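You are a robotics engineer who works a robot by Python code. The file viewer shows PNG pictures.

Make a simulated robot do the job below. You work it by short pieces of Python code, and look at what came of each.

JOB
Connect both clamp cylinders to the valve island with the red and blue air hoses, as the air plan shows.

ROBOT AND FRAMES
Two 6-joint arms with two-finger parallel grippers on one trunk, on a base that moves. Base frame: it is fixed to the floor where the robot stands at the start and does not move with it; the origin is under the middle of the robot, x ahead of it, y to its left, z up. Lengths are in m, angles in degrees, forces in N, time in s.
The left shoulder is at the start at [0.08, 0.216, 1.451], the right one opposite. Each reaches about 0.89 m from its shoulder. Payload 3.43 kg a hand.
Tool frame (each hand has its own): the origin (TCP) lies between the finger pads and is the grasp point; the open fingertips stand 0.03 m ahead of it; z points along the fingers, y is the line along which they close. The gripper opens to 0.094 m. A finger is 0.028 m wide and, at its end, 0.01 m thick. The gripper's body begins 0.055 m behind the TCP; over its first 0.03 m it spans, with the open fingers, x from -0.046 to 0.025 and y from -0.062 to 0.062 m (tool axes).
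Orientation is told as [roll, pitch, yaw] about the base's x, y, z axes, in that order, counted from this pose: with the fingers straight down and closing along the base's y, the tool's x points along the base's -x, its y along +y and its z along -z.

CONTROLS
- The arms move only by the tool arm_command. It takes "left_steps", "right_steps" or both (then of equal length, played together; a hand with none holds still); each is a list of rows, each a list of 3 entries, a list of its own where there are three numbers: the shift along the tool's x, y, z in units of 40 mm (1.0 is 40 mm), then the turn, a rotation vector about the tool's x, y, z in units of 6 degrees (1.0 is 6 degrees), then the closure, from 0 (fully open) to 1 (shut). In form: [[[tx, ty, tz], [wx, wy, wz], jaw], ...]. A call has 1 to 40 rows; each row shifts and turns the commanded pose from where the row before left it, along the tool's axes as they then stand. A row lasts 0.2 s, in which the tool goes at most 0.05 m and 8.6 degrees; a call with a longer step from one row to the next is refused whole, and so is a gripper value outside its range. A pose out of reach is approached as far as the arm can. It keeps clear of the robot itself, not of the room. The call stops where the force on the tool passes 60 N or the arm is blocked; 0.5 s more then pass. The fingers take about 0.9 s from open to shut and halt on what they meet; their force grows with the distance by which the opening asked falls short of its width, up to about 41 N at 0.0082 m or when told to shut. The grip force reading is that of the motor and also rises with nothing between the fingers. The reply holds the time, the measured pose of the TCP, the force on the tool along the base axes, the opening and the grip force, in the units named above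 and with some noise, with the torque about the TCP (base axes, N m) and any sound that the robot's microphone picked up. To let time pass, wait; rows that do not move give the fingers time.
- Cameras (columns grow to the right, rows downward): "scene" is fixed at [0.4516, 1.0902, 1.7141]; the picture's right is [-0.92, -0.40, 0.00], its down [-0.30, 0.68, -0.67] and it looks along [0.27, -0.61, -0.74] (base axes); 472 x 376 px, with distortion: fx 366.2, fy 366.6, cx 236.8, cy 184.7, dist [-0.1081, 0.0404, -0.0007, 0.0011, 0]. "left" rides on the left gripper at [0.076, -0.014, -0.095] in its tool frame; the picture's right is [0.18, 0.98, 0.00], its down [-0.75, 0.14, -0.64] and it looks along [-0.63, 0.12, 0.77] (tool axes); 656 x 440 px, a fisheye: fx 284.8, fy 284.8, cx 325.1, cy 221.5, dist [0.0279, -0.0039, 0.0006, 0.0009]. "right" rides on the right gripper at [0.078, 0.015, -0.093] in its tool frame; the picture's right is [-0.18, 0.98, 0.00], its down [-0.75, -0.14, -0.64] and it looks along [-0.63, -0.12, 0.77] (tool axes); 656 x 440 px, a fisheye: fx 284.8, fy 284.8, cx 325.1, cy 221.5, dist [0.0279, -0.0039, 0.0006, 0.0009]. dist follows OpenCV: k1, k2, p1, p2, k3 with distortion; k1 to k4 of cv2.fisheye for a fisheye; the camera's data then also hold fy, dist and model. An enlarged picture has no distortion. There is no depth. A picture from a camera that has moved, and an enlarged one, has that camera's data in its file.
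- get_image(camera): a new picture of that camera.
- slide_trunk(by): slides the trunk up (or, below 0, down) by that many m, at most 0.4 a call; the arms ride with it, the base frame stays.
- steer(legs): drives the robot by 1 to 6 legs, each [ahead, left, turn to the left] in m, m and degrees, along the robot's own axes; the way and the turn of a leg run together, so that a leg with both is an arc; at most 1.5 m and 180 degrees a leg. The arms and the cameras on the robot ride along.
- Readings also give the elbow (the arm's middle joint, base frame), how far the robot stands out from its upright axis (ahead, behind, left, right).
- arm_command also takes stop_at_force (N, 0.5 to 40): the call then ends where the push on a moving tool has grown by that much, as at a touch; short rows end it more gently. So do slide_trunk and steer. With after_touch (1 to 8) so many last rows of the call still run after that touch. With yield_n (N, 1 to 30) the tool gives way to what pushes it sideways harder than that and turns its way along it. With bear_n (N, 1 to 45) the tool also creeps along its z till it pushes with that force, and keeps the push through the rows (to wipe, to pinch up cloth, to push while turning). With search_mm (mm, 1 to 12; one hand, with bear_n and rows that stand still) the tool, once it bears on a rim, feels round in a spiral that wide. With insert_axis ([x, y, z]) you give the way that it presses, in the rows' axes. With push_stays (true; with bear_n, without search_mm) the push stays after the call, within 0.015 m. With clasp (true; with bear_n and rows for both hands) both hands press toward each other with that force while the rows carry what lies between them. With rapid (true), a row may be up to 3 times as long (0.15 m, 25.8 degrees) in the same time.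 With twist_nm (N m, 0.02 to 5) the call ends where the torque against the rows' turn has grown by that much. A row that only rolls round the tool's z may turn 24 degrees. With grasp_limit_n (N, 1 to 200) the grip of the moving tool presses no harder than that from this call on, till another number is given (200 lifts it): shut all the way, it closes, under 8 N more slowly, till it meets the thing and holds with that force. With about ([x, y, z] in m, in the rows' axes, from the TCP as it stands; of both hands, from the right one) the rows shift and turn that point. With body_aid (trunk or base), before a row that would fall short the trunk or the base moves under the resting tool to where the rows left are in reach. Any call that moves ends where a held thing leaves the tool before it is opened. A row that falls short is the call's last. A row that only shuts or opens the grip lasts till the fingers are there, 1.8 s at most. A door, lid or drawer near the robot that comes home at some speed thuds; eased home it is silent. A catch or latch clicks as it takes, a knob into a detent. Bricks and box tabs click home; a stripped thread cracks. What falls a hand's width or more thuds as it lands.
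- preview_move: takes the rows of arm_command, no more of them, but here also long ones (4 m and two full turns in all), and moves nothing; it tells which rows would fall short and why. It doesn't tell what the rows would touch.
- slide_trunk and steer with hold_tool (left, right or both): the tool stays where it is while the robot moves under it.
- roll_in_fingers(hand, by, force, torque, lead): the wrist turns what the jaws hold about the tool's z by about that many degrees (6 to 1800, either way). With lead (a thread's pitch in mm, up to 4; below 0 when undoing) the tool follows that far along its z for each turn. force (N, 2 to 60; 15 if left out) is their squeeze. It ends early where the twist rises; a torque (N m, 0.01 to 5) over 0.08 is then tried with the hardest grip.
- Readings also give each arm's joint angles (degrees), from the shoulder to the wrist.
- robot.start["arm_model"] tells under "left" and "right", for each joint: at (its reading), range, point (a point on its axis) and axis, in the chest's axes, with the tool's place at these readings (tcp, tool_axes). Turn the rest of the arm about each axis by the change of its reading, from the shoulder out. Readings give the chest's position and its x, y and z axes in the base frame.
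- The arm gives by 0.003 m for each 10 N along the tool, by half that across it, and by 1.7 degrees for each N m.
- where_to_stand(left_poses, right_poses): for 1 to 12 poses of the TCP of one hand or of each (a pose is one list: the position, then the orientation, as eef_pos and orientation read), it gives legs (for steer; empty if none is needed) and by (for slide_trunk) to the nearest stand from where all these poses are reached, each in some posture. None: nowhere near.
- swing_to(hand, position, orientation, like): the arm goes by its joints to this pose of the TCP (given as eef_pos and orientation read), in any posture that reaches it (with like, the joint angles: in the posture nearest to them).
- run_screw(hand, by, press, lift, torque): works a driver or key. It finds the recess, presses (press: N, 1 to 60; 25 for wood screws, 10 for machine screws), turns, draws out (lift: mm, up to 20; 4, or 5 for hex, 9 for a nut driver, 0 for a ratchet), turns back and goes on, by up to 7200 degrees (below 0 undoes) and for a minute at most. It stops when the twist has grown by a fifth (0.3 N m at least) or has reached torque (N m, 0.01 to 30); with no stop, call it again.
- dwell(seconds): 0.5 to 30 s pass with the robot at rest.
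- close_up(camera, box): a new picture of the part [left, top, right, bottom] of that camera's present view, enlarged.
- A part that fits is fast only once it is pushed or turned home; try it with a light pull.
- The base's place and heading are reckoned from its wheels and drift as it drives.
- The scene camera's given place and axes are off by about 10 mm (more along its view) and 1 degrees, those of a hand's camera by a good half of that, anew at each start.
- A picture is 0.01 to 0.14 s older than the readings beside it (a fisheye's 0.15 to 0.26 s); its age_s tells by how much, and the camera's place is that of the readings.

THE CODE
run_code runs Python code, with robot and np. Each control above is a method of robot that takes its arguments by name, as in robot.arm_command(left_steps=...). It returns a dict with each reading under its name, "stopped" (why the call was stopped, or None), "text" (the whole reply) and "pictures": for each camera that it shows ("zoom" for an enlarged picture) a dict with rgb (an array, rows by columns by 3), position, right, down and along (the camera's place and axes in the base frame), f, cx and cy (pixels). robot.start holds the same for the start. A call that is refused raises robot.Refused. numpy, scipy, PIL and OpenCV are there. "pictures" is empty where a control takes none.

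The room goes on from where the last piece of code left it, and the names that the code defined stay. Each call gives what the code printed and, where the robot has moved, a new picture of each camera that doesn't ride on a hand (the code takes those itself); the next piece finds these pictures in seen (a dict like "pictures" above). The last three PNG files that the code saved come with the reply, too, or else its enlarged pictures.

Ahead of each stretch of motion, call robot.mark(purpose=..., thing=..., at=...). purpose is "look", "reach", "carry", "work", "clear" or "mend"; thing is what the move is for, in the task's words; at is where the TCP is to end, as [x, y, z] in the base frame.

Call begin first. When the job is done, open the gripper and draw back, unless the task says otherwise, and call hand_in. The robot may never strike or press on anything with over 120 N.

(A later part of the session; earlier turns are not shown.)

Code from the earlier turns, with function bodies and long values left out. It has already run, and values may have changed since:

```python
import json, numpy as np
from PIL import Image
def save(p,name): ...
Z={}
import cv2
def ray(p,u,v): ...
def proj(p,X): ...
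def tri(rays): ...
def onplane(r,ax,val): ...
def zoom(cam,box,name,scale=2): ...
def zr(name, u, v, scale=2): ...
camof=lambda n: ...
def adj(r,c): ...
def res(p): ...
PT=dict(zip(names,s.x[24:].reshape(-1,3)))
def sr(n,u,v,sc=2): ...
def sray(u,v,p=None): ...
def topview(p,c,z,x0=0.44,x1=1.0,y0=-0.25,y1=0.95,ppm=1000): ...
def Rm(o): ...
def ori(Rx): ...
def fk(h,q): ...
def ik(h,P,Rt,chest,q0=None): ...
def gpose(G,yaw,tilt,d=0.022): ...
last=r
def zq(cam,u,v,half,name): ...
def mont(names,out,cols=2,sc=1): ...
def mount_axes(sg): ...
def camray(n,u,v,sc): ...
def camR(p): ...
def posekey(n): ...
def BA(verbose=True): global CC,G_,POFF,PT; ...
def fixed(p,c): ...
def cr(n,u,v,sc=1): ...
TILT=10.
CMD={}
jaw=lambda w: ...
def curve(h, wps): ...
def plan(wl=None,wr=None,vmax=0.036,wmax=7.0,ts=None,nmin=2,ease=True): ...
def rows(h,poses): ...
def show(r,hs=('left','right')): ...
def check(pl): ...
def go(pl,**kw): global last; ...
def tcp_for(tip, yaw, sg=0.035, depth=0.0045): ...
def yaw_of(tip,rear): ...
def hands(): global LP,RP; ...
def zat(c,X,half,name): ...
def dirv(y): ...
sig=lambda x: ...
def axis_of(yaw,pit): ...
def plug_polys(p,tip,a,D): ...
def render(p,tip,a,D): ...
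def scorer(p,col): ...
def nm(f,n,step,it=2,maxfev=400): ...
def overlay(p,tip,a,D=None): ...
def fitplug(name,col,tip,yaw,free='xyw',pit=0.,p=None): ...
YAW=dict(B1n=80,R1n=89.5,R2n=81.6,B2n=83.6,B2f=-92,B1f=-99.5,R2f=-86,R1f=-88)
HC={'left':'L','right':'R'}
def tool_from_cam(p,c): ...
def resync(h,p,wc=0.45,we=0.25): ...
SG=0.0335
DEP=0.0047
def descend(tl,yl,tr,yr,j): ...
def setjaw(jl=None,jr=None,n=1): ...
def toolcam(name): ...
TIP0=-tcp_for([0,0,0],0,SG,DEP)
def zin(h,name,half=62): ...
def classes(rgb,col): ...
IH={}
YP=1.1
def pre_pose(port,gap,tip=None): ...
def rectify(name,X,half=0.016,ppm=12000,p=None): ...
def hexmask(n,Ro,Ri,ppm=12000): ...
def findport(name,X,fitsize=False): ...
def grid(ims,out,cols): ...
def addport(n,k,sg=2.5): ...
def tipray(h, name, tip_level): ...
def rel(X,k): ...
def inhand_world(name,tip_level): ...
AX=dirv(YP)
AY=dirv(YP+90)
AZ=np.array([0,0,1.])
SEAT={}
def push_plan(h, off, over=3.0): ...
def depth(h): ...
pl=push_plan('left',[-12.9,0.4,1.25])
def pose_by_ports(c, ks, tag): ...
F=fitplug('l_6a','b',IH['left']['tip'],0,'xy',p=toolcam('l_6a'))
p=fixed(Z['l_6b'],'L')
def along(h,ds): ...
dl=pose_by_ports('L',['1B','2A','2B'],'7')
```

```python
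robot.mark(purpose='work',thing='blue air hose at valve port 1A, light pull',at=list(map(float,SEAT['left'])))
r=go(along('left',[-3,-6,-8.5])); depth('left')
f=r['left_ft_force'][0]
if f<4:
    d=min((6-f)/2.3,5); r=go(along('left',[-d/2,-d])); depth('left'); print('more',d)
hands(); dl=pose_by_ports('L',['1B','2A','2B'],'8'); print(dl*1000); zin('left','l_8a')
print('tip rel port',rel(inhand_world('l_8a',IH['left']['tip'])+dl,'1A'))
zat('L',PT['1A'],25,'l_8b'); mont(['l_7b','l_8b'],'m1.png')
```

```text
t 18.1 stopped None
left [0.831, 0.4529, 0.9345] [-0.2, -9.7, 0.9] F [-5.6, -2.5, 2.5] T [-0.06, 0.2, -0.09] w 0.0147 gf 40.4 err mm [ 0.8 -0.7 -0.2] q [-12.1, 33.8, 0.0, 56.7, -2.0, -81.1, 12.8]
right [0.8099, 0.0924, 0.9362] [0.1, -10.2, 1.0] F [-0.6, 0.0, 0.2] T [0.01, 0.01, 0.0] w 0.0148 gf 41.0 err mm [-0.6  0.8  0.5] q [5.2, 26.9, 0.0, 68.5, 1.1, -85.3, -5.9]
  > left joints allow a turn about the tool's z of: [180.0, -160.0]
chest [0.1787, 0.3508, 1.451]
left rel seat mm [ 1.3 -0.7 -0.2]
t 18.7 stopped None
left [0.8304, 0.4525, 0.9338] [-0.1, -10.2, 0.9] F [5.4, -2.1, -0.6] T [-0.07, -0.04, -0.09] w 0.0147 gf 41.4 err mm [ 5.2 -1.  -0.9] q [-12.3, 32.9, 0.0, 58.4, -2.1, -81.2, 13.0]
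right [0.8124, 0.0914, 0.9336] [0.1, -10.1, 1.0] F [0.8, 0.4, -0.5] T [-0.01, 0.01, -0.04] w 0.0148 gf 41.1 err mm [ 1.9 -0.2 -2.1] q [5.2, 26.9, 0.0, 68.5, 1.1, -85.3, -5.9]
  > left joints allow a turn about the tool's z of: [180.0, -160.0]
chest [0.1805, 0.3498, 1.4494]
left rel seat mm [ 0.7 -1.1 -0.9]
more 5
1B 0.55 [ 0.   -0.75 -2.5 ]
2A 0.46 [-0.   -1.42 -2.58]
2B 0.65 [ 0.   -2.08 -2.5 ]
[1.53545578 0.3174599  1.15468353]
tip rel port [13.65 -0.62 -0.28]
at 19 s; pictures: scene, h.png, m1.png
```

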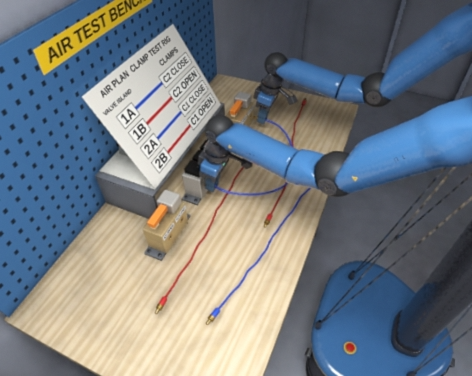

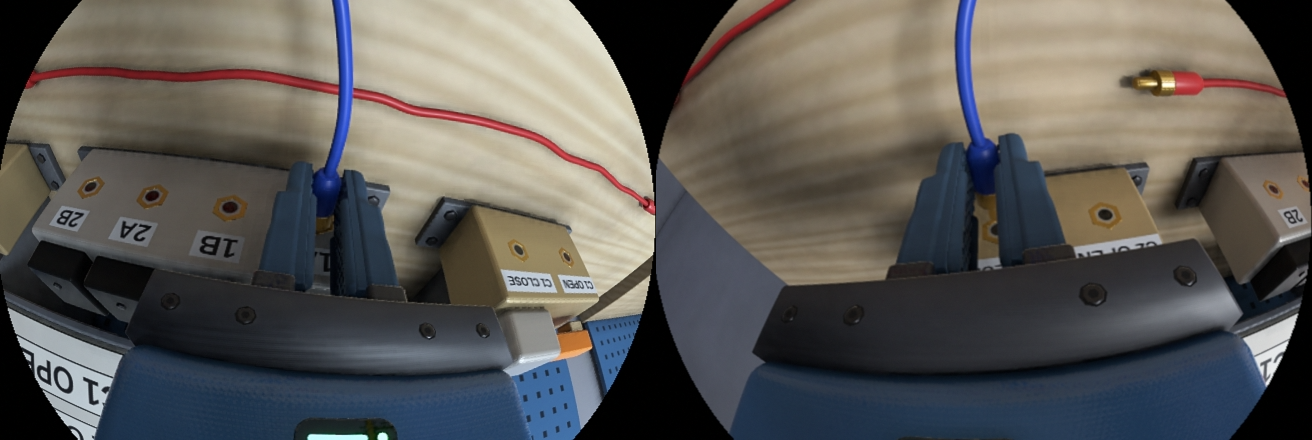

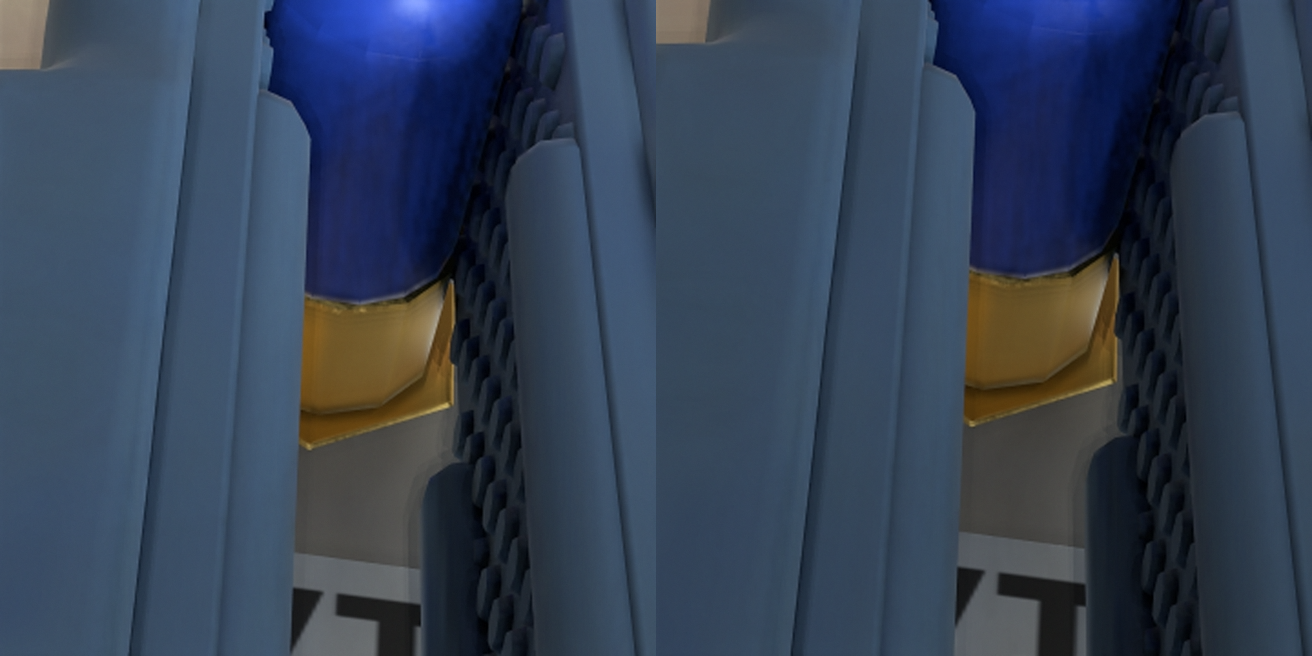

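```python
robot.mark(purpose='clear',thing='blue air hose at valve port 1A',at=list(map(float,SEAT['left'])))
P0,Rr,_=CMD['left']; JO=jaw(0.034)
r=go({'left':[(P0+0.002*AX,Rr,JO),(P0+0.003*AX,Rr,JO)]})
hands(); dr_=pose_by_ports('R',['C2O','2B'],'9'); print(dr_*1000); zin('right','r_9a')
F=findport('r_9a',PT['C2C']-0.0003*AX); print(rel(F['X']+0.0003*AX,'C2C'))
print('tip rel port',rel(inhand_world('r_9a',IH['right']['tip'])+dr_,'C2C'))
zat('S',PT['C2C']-[0.012,0,0],10,'s_9d'); zin('left','l_9a'); mont(['l_9a','r_9a'],'m1.png'); mont(['s_5d','s_9d'],'m2.png',2,2)
```

```text
t 19.6 stopped None
left [0.8286, 0.4528, 0.9348] [0.3, -10.3, 0.9] F [0.4, -0.3, -0.7] T [-0.02, 0.02, -0.01] w 0.0345 gf 0.1 err mm [ 0.4 -0.8  0.1] q [-12.3, 33.3, 0.0, 57.6, -2.5, -81.1, 13.1]
right [0.8119, 0.0919, 0.9351] [0.0, -10.2, 1.0] F [-0.4, 1.0, 0.5] T [0.01, 0.0, -0.01] w 0.0148 gf 40.9 err mm [ 1.4  0.3 -0.6] q [5.2, 26.9, 0.0, 68.5, 1.1, -85.3, -5.9]
  > left joints allow a turn about the tool's z of: [180.0, -160.0]
chest [0.1779, 0.3512, 1.4511]
C2O 0.45 [ 0.   -0.08  1.67]
2B 0.51 [ 0.   -2.08  1.75]
[-1.52729287 -0.49239255 -0.45190503]
[-0.    0.83  1.58]
tip rel port [-13.73   1.79   1.21]
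at 20 s; pictures: scene, h.png, m1.png, m2.png
```

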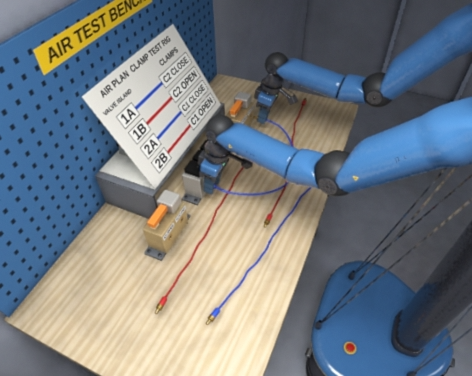

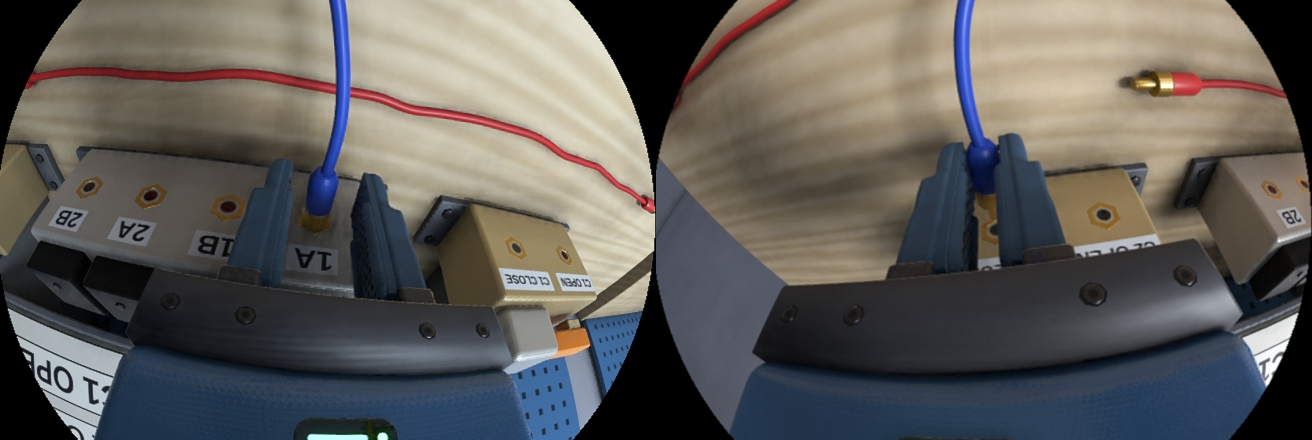

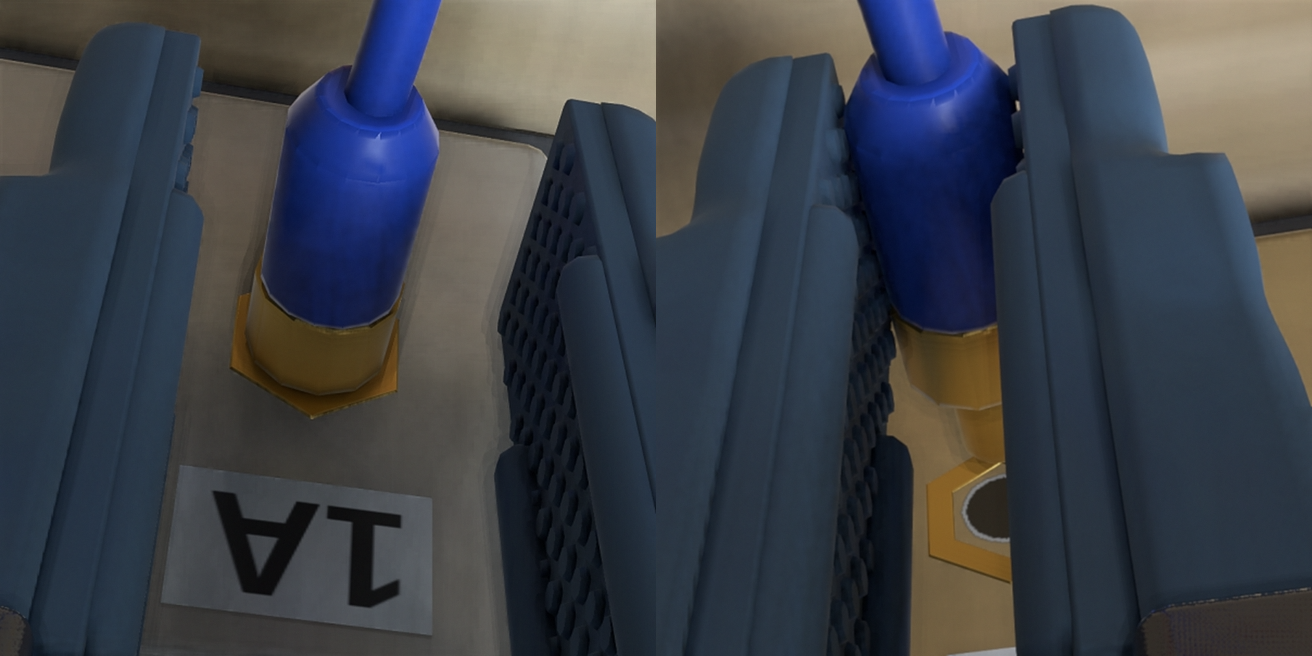

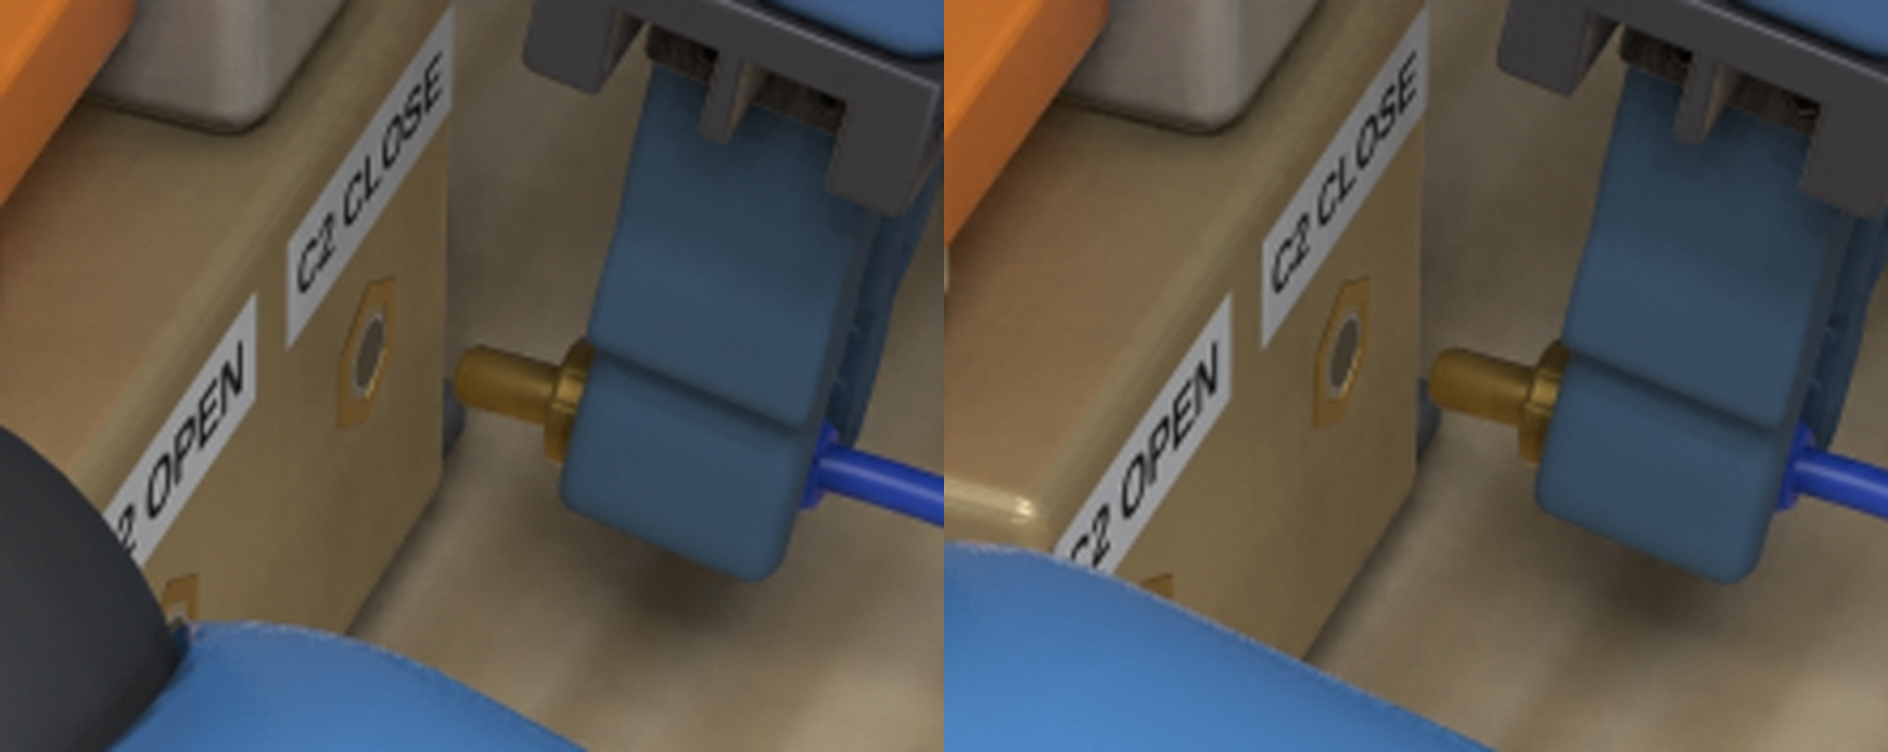

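```python
def push_plan(h,off,over=8.5):
    P0,Rr,j=CMD[h]; Pm=P0-(off[0]*AX+off[1]*AY+off[2]*AZ)/1000
    SEAT[h]=Pm+0.014*AX
    ps=[(P0+(Pm-0.0035*AX-P0)*0.55-0.3*(off[1]*AY+off[2]*AZ)/1000,Rr,j),(Pm-0.0035*AX,Rr,j)]
    for d in np.linspace(-1,14+over,9): ps.append((Pm+d/1000*AX,Rr,j))
    return {h:ps}
pl=push_plan('right',[-13.7,1.7,1.4])
robot.mark(purpose='work',thing='blue air hose into clamp port C2 CLOSE',at=list(map(float,SEAT['right'])))
r=go(pl,stop_at_force=26); depth('right')
hands(); dr_=pose_by_ports('R',['C2O'],'10'); zin('right','r_10a')
print('tip rel port',rel(inhand_world('r_10a',IH['right']['tip'])+dr_,'C2C'))
zat('R',PT['C2C'],25,'r_10b'); mont(['r_10a','r_10b'],'m1.png')
```

```text
t 22.3 stopped None
left [0.8271, 0.4551, 0.9356] [0.2, -10.2, 0.9] F [1.1, -0.5, -0.8] T [-0.03, 0.03, 0.02] w 0.0345 gf 0.0 err mm [-1.1  1.5  0.9] q [-12.2, 33.5, 0.0, 57.2, -2.3, -81.1, 13.0]
right [0.8378, 0.0904, 0.9358] [0.1, -9.4, 1.1] F [-16.8, -0.5, 5.0] T [0.0, 0.22, 0.03] w 0.0148 gf 40.9 err mm [-8.9 -0.2  1.5] q [5.0, 33.7, 0.0, 56.7, 1.0, -81.2, -5.8]
  > right joints allow a turn about the tool's z of: [170.0, -160.0]
  > heard: snap
chest [0.1744, 0.3502, 1.4511]
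right rel seat mm [-0.4 -0.   1.5]
C2O 0.43 [ 0.   -0.17  0.25]
tip rel port [13.72  0.78 -0.38]
at 22 s; pictures: scene, h.png, m1.png
```

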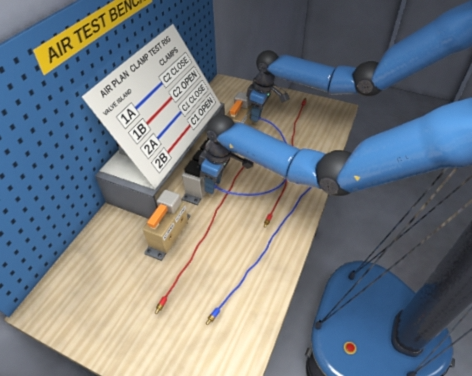

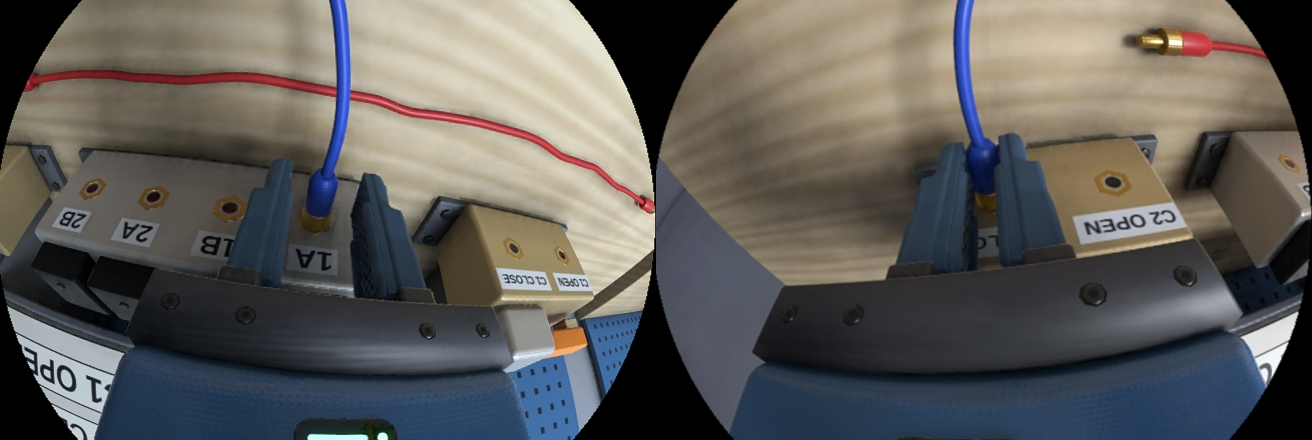

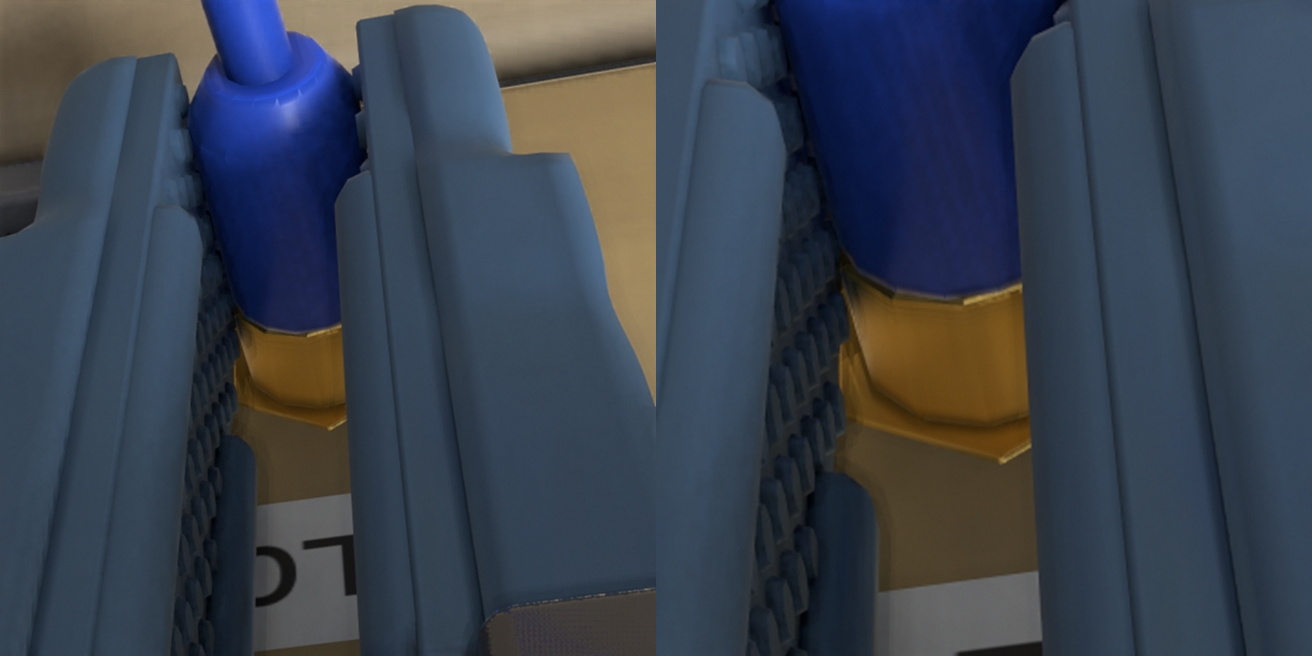

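```python
def pull(h,target=6.5):
    f=float(np.array(last[h+'_ft_force'])@AX); d=(target-f)/1.8
    r=go(along(h,[-d*0.3,-d*0.6,-d*0.85,-d])); depth(h); return r
robot.mark(purpose='work',thing='blue air hose at clamp port C2 CLOSE, light pull',at=list(map(float,SEAT['right'])))
pull('right')
hands(); dr_=pose_by_ports('R',['C2O'],'11'); zin('right','r_11a')
print('tip rel port',rel(inhand_world('r_11a',IH['right']['tip'])+dr_,'C2C'))
mont(['r_10a','r_11a'],'m1.png')
zat('S',PT['R2n']-0.024*dirv(82),14,'s_11a'); zat('S',PT['R2f']-0.024*dirv(-85),14,'s_11b'); mont(['s_11a','s_11b'],'m2.png',2,1)
```

```text
t 23.4 stopped None
left [0.8307, 0.4531, 0.9333] [0.1, -9.8, 0.9] F [0.7, -0.2, 0.1] T [0.01, 0.01, 0.0] w 0.0345 gf 0.0 err mm [ 2.5 -0.5 -1.4] q [-12.2, 33.5, 0.0, 57.3, -2.2, -81.2, 13.0]
right [0.8366, 0.0924, 0.9337] [0.0, -10.6, 1.0] F [6.2, -0.8, -0.3] T [-0.06, -0.06, 0.0] w 0.0148 gf 41.3 err mm [ 2.8  2.1 -0.6] q [5.1, 31.6, 0.0, 60.5, 1.1, -81.7, -5.8]
  > right joints allow a turn about the tool's z of: [170.0, -160.0]
chest [0.1808, 0.3504, 1.4511]
right rel seat mm [-1.6  2.  -0.6]
C2O 0.41 [0.   1.33 1.08]
tip rel port [13.26  0.7   0.21]
at 23 s; pictures: scene, h.png, m1.png, m2.png
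```

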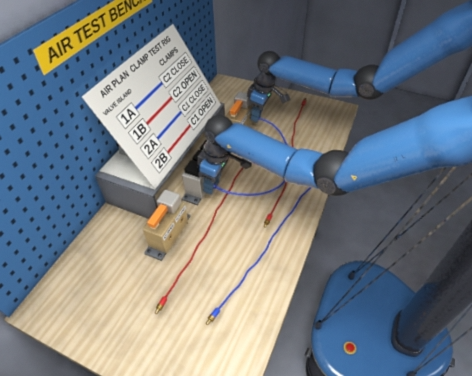

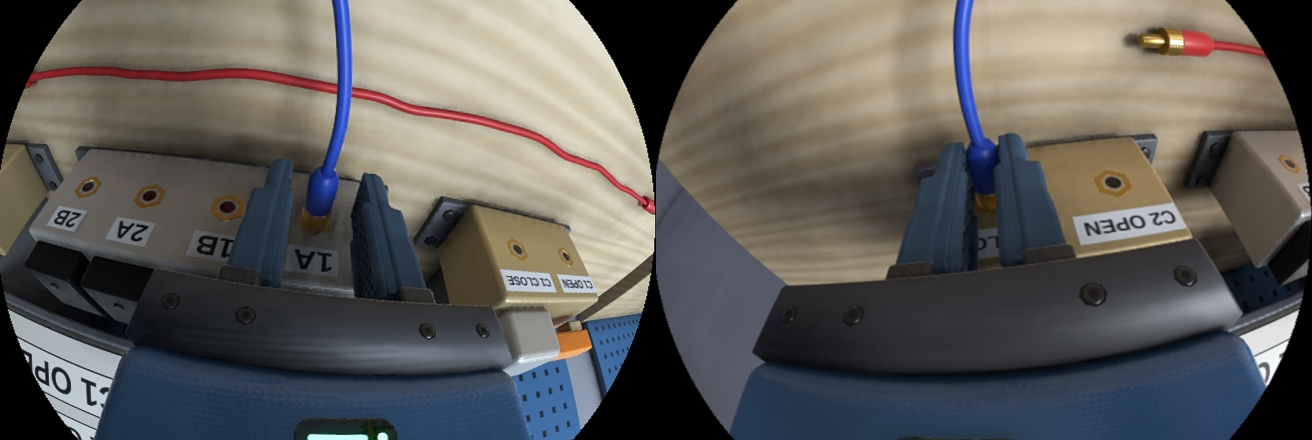

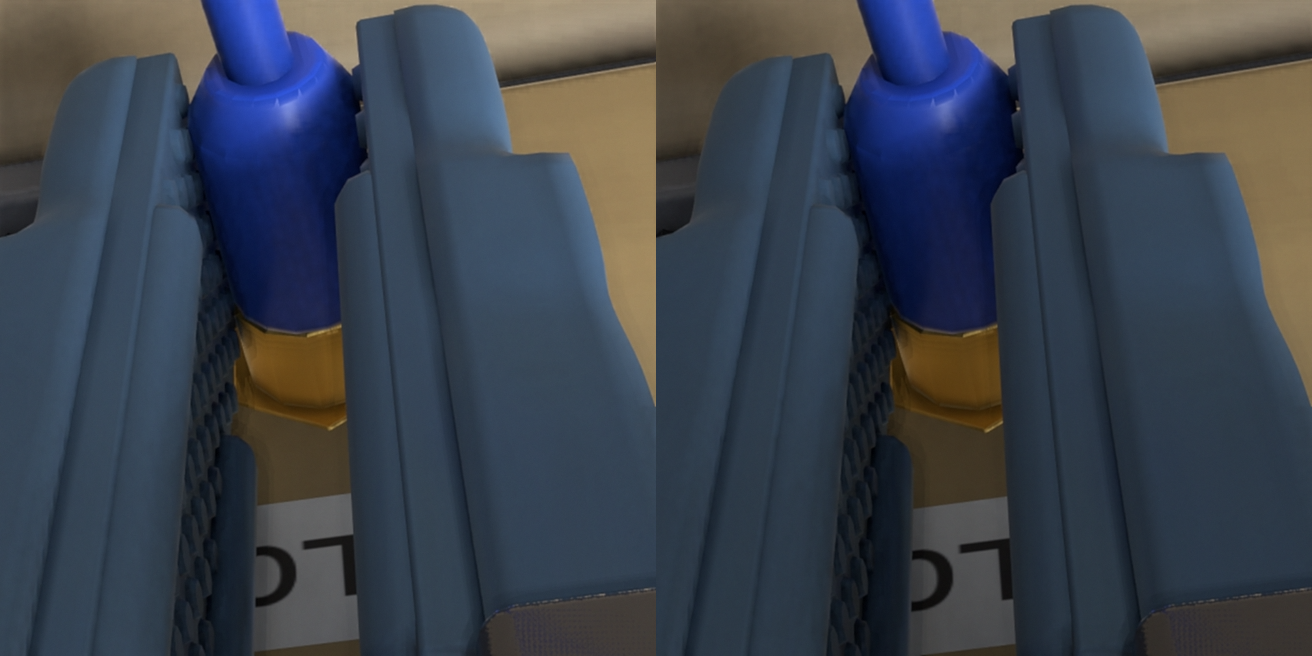

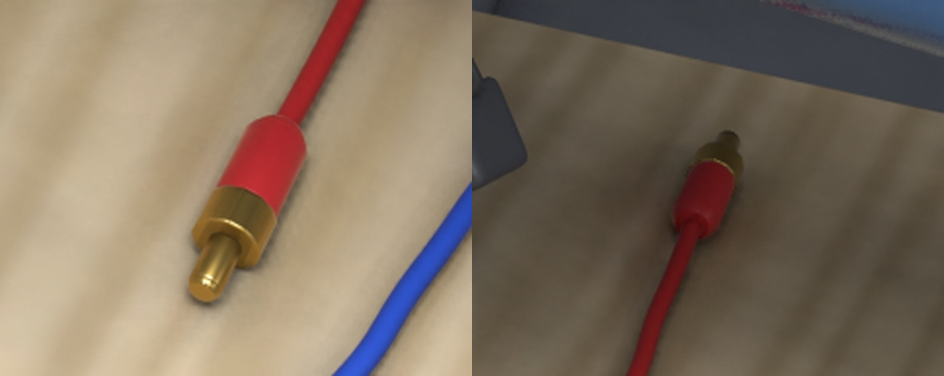

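```python
for n,k in(('s_11a','R2n'),('s_11b','R2f')):
    F=fitplug(n,'r',PT[k],YAW[k]); print(k,F['tip'].round(4),PT[k].round(4),round(F['yaw'],1))
def top(name='top.png',z=0.872):
    zq_=robot.close_up(camera='scene',box=[140,80,360,255])['pictures']['zoom']; S=robot.get_image(camera='scene')['pictures']['scene']
    a=topview(fixed(S,'S'),np.zeros(6),z); b=topview(fixed(zq_,'S'),np.zeros(6),z)
    m=(cv2.erode((b.sum(2)>0).astype('u1')|(a.sum(2)==0).astype('u1'),np.ones((5,5),'u1'))>0)
    m=(cv2.morphologyEx((b.sum(2)>0).astype('u1'),cv2.MORPH_CLOSE,np.ones((5,5),'u1'))>0); m=cv2.erode(m.astype('u1'),np.ones((7,7),'u1'))>0
    a[m]=b[m]; Image.fromarray(a).save(name)
top()
J0=jaw(0.036)
yl,yr=81.8,-85.5
tl=tcp_for(PT['R2n'],yl,SG,DEP)+[0,0,0.04]; tr=tcp_for(PT['R2f'],yr,SG,DEP)+[0,0,0.04]; print(tl,tr)
```

```text
R2n [0.6416 0.5028 0.8677] [0.6474 0.4965 0.8677] 89.6
R2f [ 0.7243 -0.1627  0.8677] [ 0.7252 -0.1617  0.8677] -85.8
[0.64196772 0.45903758 0.93265455] [ 0.72218987 -0.12392159  0.93263556]
at 23 s; pictures: top.png
```

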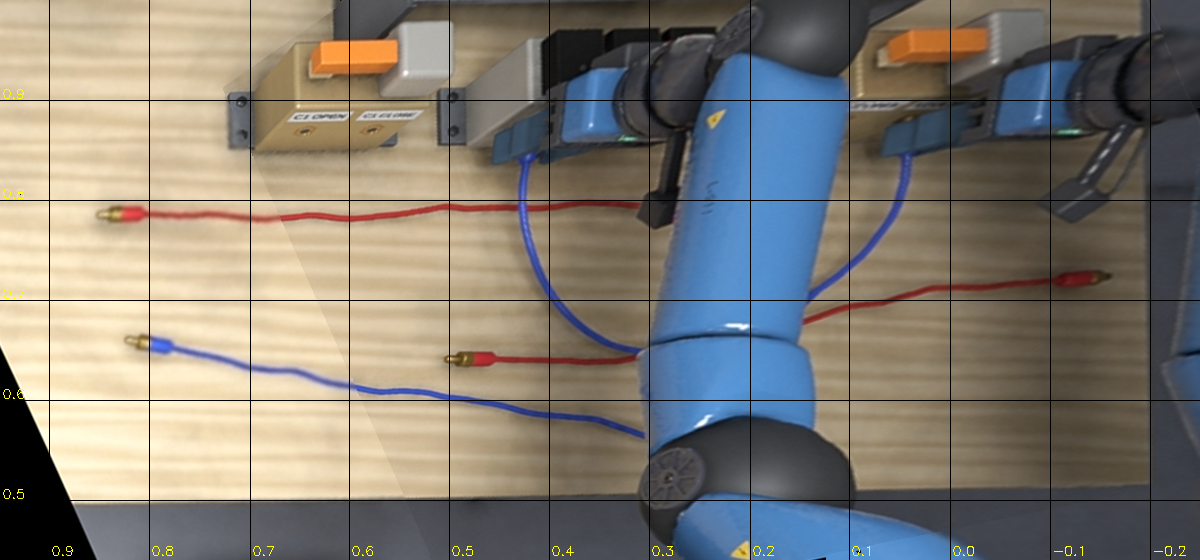

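```python
TIPS=dict(R2n=np.array([0.6416,0.5028,0.8677]),R2f=np.array([0.7248,-0.162,0.8677]))
yl,yr=89.6,-85.7
tl=tcp_for(TIPS['R2n'],yl,SG,DEP)+[0,0,0.04]; tr=tcp_for(TIPS['R2f'],yr,SG,DEP)+[0,0,0.04]
robot.mark(purpose='clear',thing='blue air hose at clamp port C2 CLOSE',at=list(map(float,SEAT['right'])))
P0,Rr,_=CMD['right']; r=go({'right':[(P0+0.002*AX,Rr,JO),(P0+0.003*AX,Rr,JO)]})
hands(); zin('right','r_12a')
cl,cr_=CMD['left'][0],CMD['right'][0]
wl=[(cl+[-0.008,0,0.03],[0,-TILT,YP],JO),([0.77,0.462,0.985],[0,-TILT,28],JO),([0.67,0.466,0.965],[0,-TILT,75],J0),(tl,[0,-TILT,yl],J0)]
wr=[(cr_+[-0.008,0,0.03],[0,-TILT,YP],JO),([0.79,0.035,0.985],[0,-TILT,-26],JO),([0.735,-0.095,0.965],[0,-TILT,-72],J0),(tr,[0,-TILT,yr],J0)]
pl=plan(wl,wr,vmax=0.034,wmax=7.2); check(pl)
robot.mark(purpose='reach',thing='red air hose',at=list(map(float,tl)))
go(pl)
def hover_fit(kl,kr,col,tag,yl,yr):
    hands(); out=[]
    for c,k,y in(('L',kl,yl),('R',kr,yr)):
        n=c.lower()+'_'+tag; zat(c,TIPS[k]-0.024*dirv(y),55,n); F=fitplug(n,col,TIPS[k],y); print(k,F['tip'].round(4),((F['tip']-TIPS[k])*1000).round(1),round(F['yaw'],1)); out.append(F)
    Image.fromarray(np.hstack([F['im'] for F in out])).save('m1.png'); return out
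Fl,Fr=hover_fit('R2n','R2f','r','13',yl,yr)
Image.fromarray(Z['r_12a']['rgb']).save('m2.png')
```

```text
t 24.4 stopped None
left [0.8285, 0.454, 0.9337] [0.1, -9.8, 0.8] F [-0.3, -0.6, 0.7] T [0.01, -0.01, -0.01] w 0.0345 gf 0.0 err mm [ 0.3  0.4 -1. ] q [-12.2, 33.5, 0.0, 57.3, -2.2, -81.1, 13.0]
right [0.8358, 0.0925, 0.9332] [-0.2, -10.1, 1.0] F [-0.5, 0.2, 0.8] T [0.01, 0.0, 0.01] w 0.0348 gf 0.1 err mm [-1.   2.1 -1.1] q [4.9, 32.1, 0.0, 59.6, 0.8, -81.7, -5.6]
  > right joints allow a turn about the tool's z of: [170.0, -160.0]
chest [0.1785, 0.3498, 1.4503]
left 15 min [ -20.    9.    0.   63.  -11. -108.   13.    0.] max [-12.  32.   0.  96.  -2. -85. 107.   0.]
right 15 min [  5.  24.   0.  64.  -9. -97.  -6.   0.] max [ 26.  31.   0.  81.   1. -86.  59.   0.]
every row is in reach
t 28.0 stopped None
left [0.6426, 0.4658, 0.9308] [0.0, -10.2, 89.5] F [0.5, -0.3, 0.6] T [0.0, 0.01, -0.03] w 0.0357 gf 0.1 err mm [ 1.3  0.9 -1.8] q [-19.9, 8.6, 0.0, 94.5, -10.0, -106.1, 106.6]
right [0.7206, -0.1243, 0.9323] [-0.1, -9.8, -85.5] F [0.4, 0.3, -0.5] T [-0.01, 0.0, -0.01] w 0.0354 gf 0.1 err mm [-1.4 -0.1 -0.3] q [26.3, 26.1, 0.0, 69.4, -8.6, -90.4, 59.1]
  > left joints allow a turn about the tool's z of: [270.0, -60.0]
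  > right joints allow a turn about the tool's z of: [110.0, -230.0]
chest [0.1777, 0.3509, 1.4511]
R2n [0.6411 0.5021 0.8677] [-0.5 -0.7  0. ] 90.1
R2f [ 0.7251 -0.1605  0.8677] [0.3 1.5 0. ] -86.0
at 28 s; pictures: scene, h.png, m1.png, m2.png
```

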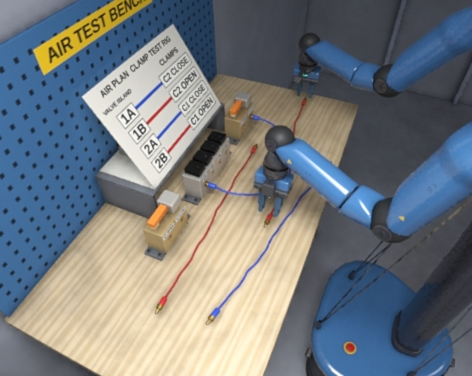

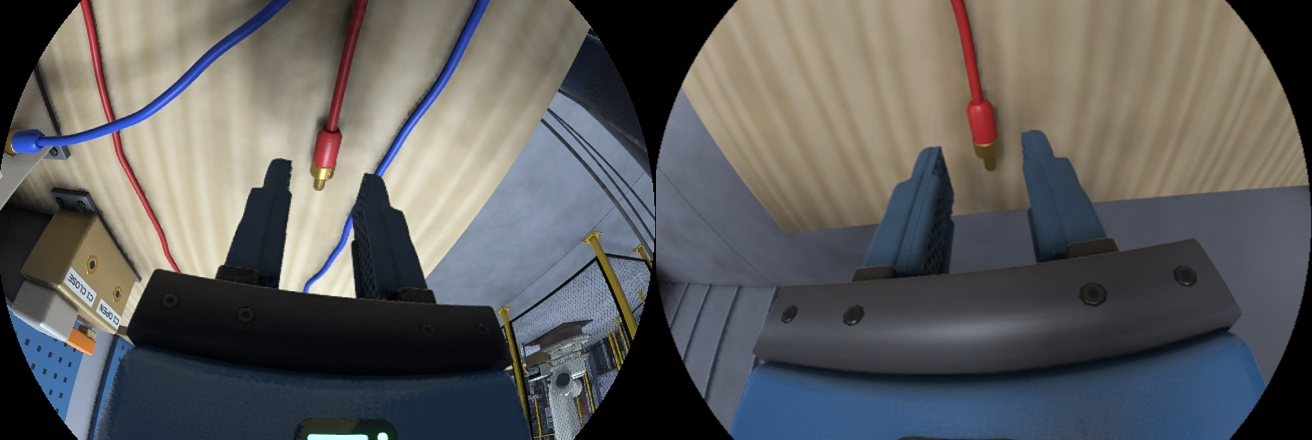

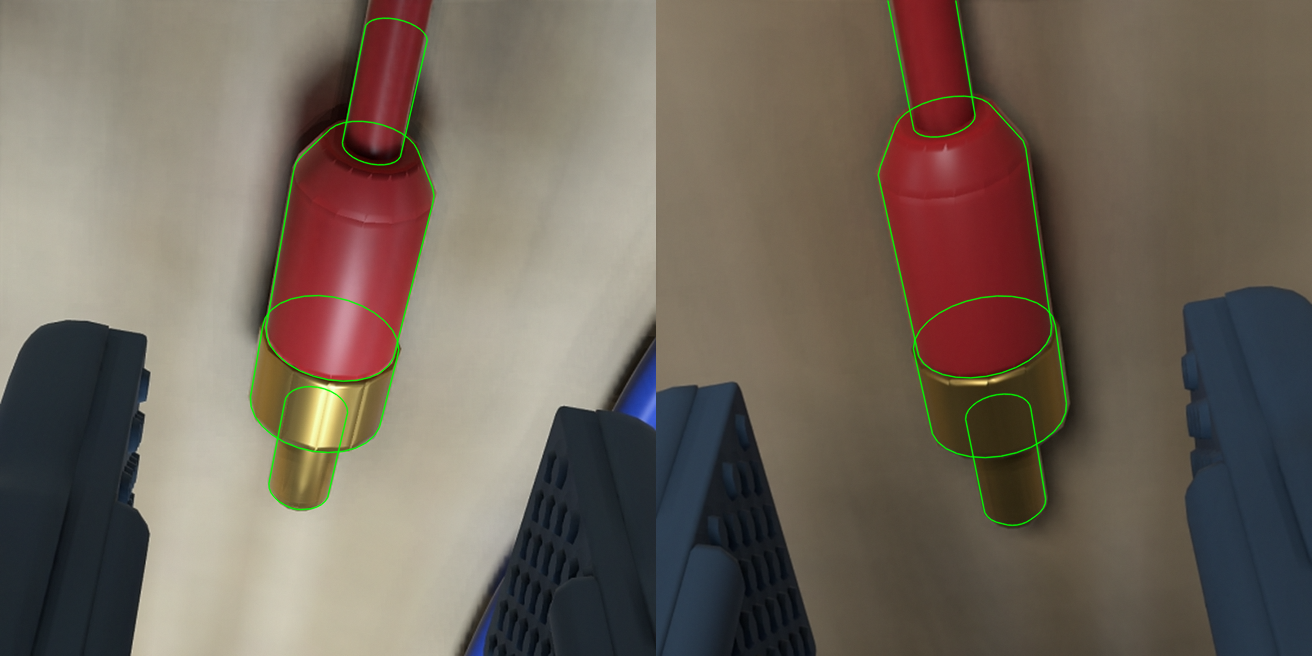

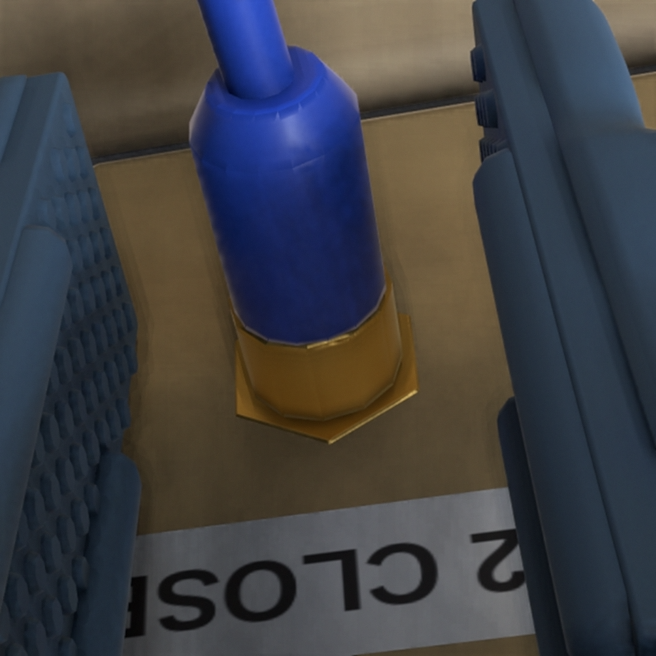

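```python
ZP=0.8677
def refine(h,p,name,col,F):
    resync(h,p,0.3,0.3); Pc,_=tool_from_cam(p,HC[h]); q=fixed(Z[name],HC[h]); q['position']=q['position']+CMD[h][0]-Pc
    F=fitplug(name,col,F['tip']*[1,1,0]+[0,0,ZP],F['yaw'],p=q); print(h,F['tip'].round(4),round(F['yaw'],1)); return tcp_for(F['tip'],F['yaw'],SG,DEP),F['yaw']
tl,yl=refine('left',LP,'l_13','r',Fl); tr,yr=refine('right',RP,'r_13','r',Fr)
robot.mark(purpose='reach',thing='red air hose',at=list(map(float,tl)))
r=go(descend(tl,yl,tr,yr,jaw(0.03)))
def inhand_fit(col,tag,free='xyw'):
    hands(); ims=[]
    for h in('left','right'):
        n=h[0]+'_'+tag; zin(h,n); F=fitplug(n,col,TIP0,0,free,p=toolcam(n)); print(n,F['tip'].round(4),round(F['yaw'],1),round(F['f'])); IH[h]=F; ims.append(F['im'])
    Image.fromarray(np.hstack(ims)).save('m1.png')
inhand_fit('r','14')
ok=all(abs(IH[h]['tip'][1])<0.004 and abs(IH[h]['tip'][0]-TIP0[0])<0.003 and r[h+'_ft_force'][2]<4 for h in IH); print(ok)
if ok:
    go(setjaw(1,1)); inhand_fit('r','15')
```

```text
left cam-cmd [-0.1  0.6 -0.8] eef-cmd [ 1.3  0.9 -1.8] ori cam [-8.000e-02 -1.011e+01  8.960e+01] cmd [  0.  -10.   89.6]
left [0.6415 0.502  0.8677] 90.1
right cam-cmd [0.8 0.4 0.9] eef-cmd [-1.4 -0.1 -0.3] ori cam [-7.000e-02 -9.850e+00 -8.556e+01] cmd [  0.  -10.  -85.7]
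right [ 0.7242 -0.1603  0.8677] -86.1
t 29.2 stopped None
left [0.6433, 0.4657, 0.8925] [-0.1, -10.2, 90.3] F [-0.2, 0.3, 0.0] T [0.0, 0.02, 0.03] w 0.0309 gf 0.0 err mm [ 1.8  1.6 -0.1] q [-20.0, 8.5, 0.0, 87.7, -9.7, -99.4, 108.4]
right [0.7226, -0.1212, 0.8924] [-0.1, -9.8, -86.0] F [0.1, -0.2, 0.7] T [0.0, -0.02, 0.02] w 0.0307 gf 0.1 err mm [ 1.   1.3 -0.2] q [26.1, 26.6, 0.0, 61.3, -8.7, -83.1, 60.8]
  > left joints allow a turn about the tool's z of: [280.0, -60.0]
  > right joints allow a turn about the tool's z of: [110.0, -230.0]
chest [0.1779, 0.3508, 1.4511]
l_14 [ 0.0363  0.0007 -0.0249] 0.6 -38149
r_14 [ 0.0381 -0.     -0.0249] -0.2 -58704
True
t 30.0 stopped None
left [0.6435, 0.4657, 0.8921] [0.0, -10.2, 90.3] F [-0.4, 0.2, -0.5] T [-0.02, -0.02, -0.02] w 0.0143 gf 40.8 err mm [ 2.   1.6 -0.5] q [-20.0, 8.5, 0.0, 87.6, -9.7, -99.3, 108.4]
right [0.723, -0.1213, 0.892] [-0.1, -9.8, -86.0] F [-0.2, -0.8, -1.0] T [-0.03, -0.01, 0.04] w 0.0142 gf 40.8 err mm [ 1.4  1.2 -0.6] q [26.0, 26.6, 0.0, 61.1, -8.7, -83.0, 60.9]
  > left joints allow a turn about the tool's z of: [280.0, -60.0]
  > right joints allow a turn about the tool's z of: [110.0, -230.0]
chest [0.178, 0.3508, 1.4511]
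l_15 [ 0.0372 -0.0008 -0.0249] -0.9 -30278
r_15 [ 0.0395  0.0003 -0.0249] 0.6 -47060
at 30 s; pictures: scene, h.png, m1.png
```

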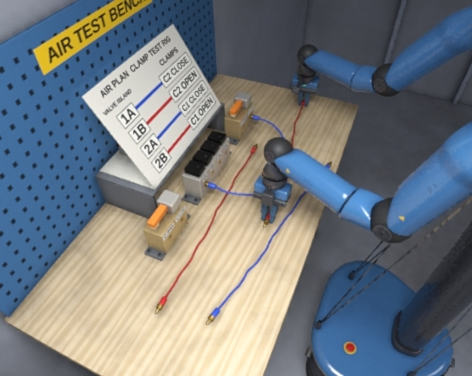

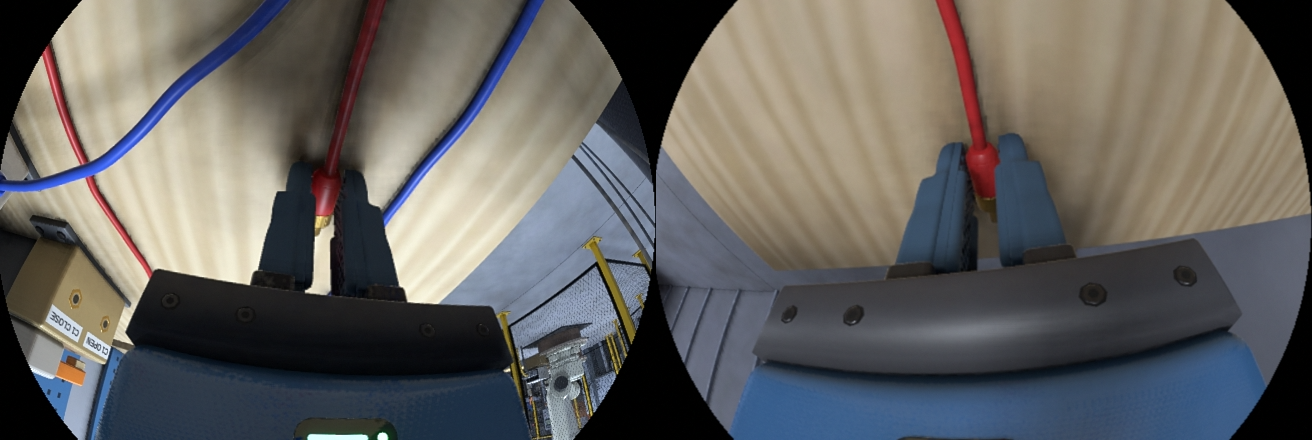

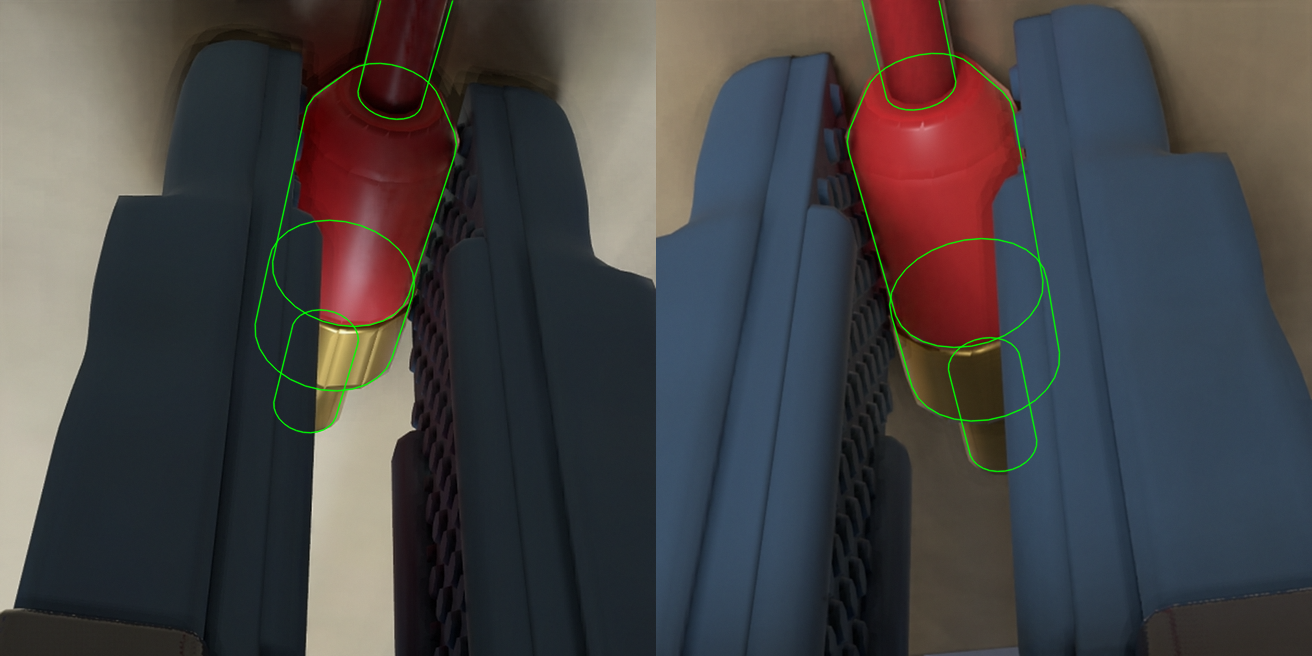

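```python
IHT={'left':np.array([0.0372,-0.0002,-0.0249]),'right':np.array([0.0392,0.0,-0.0249])}
pL=pre_pose('1B',0.012,IHT['left']); pR=pre_pose('C2O',0.012,IHT['right']); print(pL,pR)
resync('left',LP,0.2,0.2);resync('right',RP,0.2,0.2)
cl,cr_=CMD['left'][0],CMD['right'][0]
wl=[(cl+[0.006,0,0.028],[0,-TILT,yl-5],1),([0.71,0.466,0.962],[0,-TILT,58],1),([0.778,0.442,0.972],[0,-TILT,22],1),([0.796,0.408,0.962],[0,-TILT,5],1),(pL,[0,-TILT,YP],1)]
wr=[(cr_+[0.002,0.008,0.028],[0,-TILT,yr+5],1),([0.752,-0.06,0.958],[0,-TILT,-56],1),([0.786,0.07,0.972],[0,-TILT,-20],1),([0.80,0.148,0.962],[0,-TILT,-2],1),(pR,[0,-TILT,YP],1)]
pl=plan(wl,wr,vmax=0.028,wmax=6.5); check(pl)
for a,b in zip(pl['left'],pl['right']): print(a[0].round(3),ori(a[1])[2].round(),b[0].round(3),ori(b[1])[2].round(),np.linalg.norm(a[0]-b[0]).round(3))
```

```text
[0.80561262 0.40321941 0.93496309] [0.80849943 0.15448175 0.93488844]
left cam-cmd [2.3 0.4 0.7] eef-cmd [ 2.   1.6 -0.5] ori cam [-1.000e-02 -1.004e+01  9.004e+01] cmd [  0.   -10.    90.05]
right cam-cmd [0.9 2.  0.4] eef-cmd [ 1.4  1.2 -0.6] ori cam [ -0.13  -9.8  -85.96] cmd [  0.   -10.   -86.06]
left 17 min [ -20.    9.    0.   61.  -10. -105.   19.    0.] max [-16.  31.   0.  93.  -3. -83. 106.   0.]
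right 17 min [ -2.  23.   0.  65.  -9. -94.   1.   0.] max [ 26.  26.   0.  80.  -0. -85.  59.   0.]
every row is in reach
[0.645 0.464 0.907] 88.0 [ 0.723 -0.119  0.907] -84.0 0.588
[0.653 0.465 0.928] 82.0 [ 0.726 -0.109  0.927] -79.0 0.578
[0.666 0.465 0.941] 76.0 [ 0.731 -0.098  0.939] -73.0 0.567
[0.681 0.465 0.951] 70.0 [ 0.738 -0.087  0.947] -67.0 0.555
[0.697 0.466 0.958] 64.0 [ 0.746 -0.074  0.954] -62.0 0.542
[0.71  0.466 0.962] 58.0 [ 0.752 -0.059  0.958] -56.0 0.527
[0.723 0.465 0.965] 52.0 [ 0.758 -0.042  0.962] -50.0 0.508
[0.736 0.462 0.967] 45.0 [ 0.764 -0.022  0.965] -44.0 0.485
[0.749 0.458 0.969] 39.0 [0.77  0.001 0.968] -38.0 0.458
[0.76  0.453 0.971] 33.0 [0.776 0.024 0.97 ] -31.0 0.429
[0.771 0.447 0.972] 27.0 [0.781 0.049 0.972] -25.0 0.399
[0.779 0.441 0.972] 21.0 [0.787 0.074 0.972] -19.0 0.368
[0.785 0.431 0.971] 16.0 [0.791 0.1   0.971] -13.0 0.332
[0.789 0.42  0.968] 11.0 [0.794 0.126 0.968] -8.0 0.294
[0.796 0.408 0.962] 5.0 [0.8   0.148 0.962] -2.0 0.259
[0.803 0.404 0.944] 2.0 [0.806 0.154 0.944] 0.0 0.25
[0.806 0.403 0.935] 1.0 [0.808 0.154 0.935] 1.0 0.249
at 30 s; pictures: scene
```

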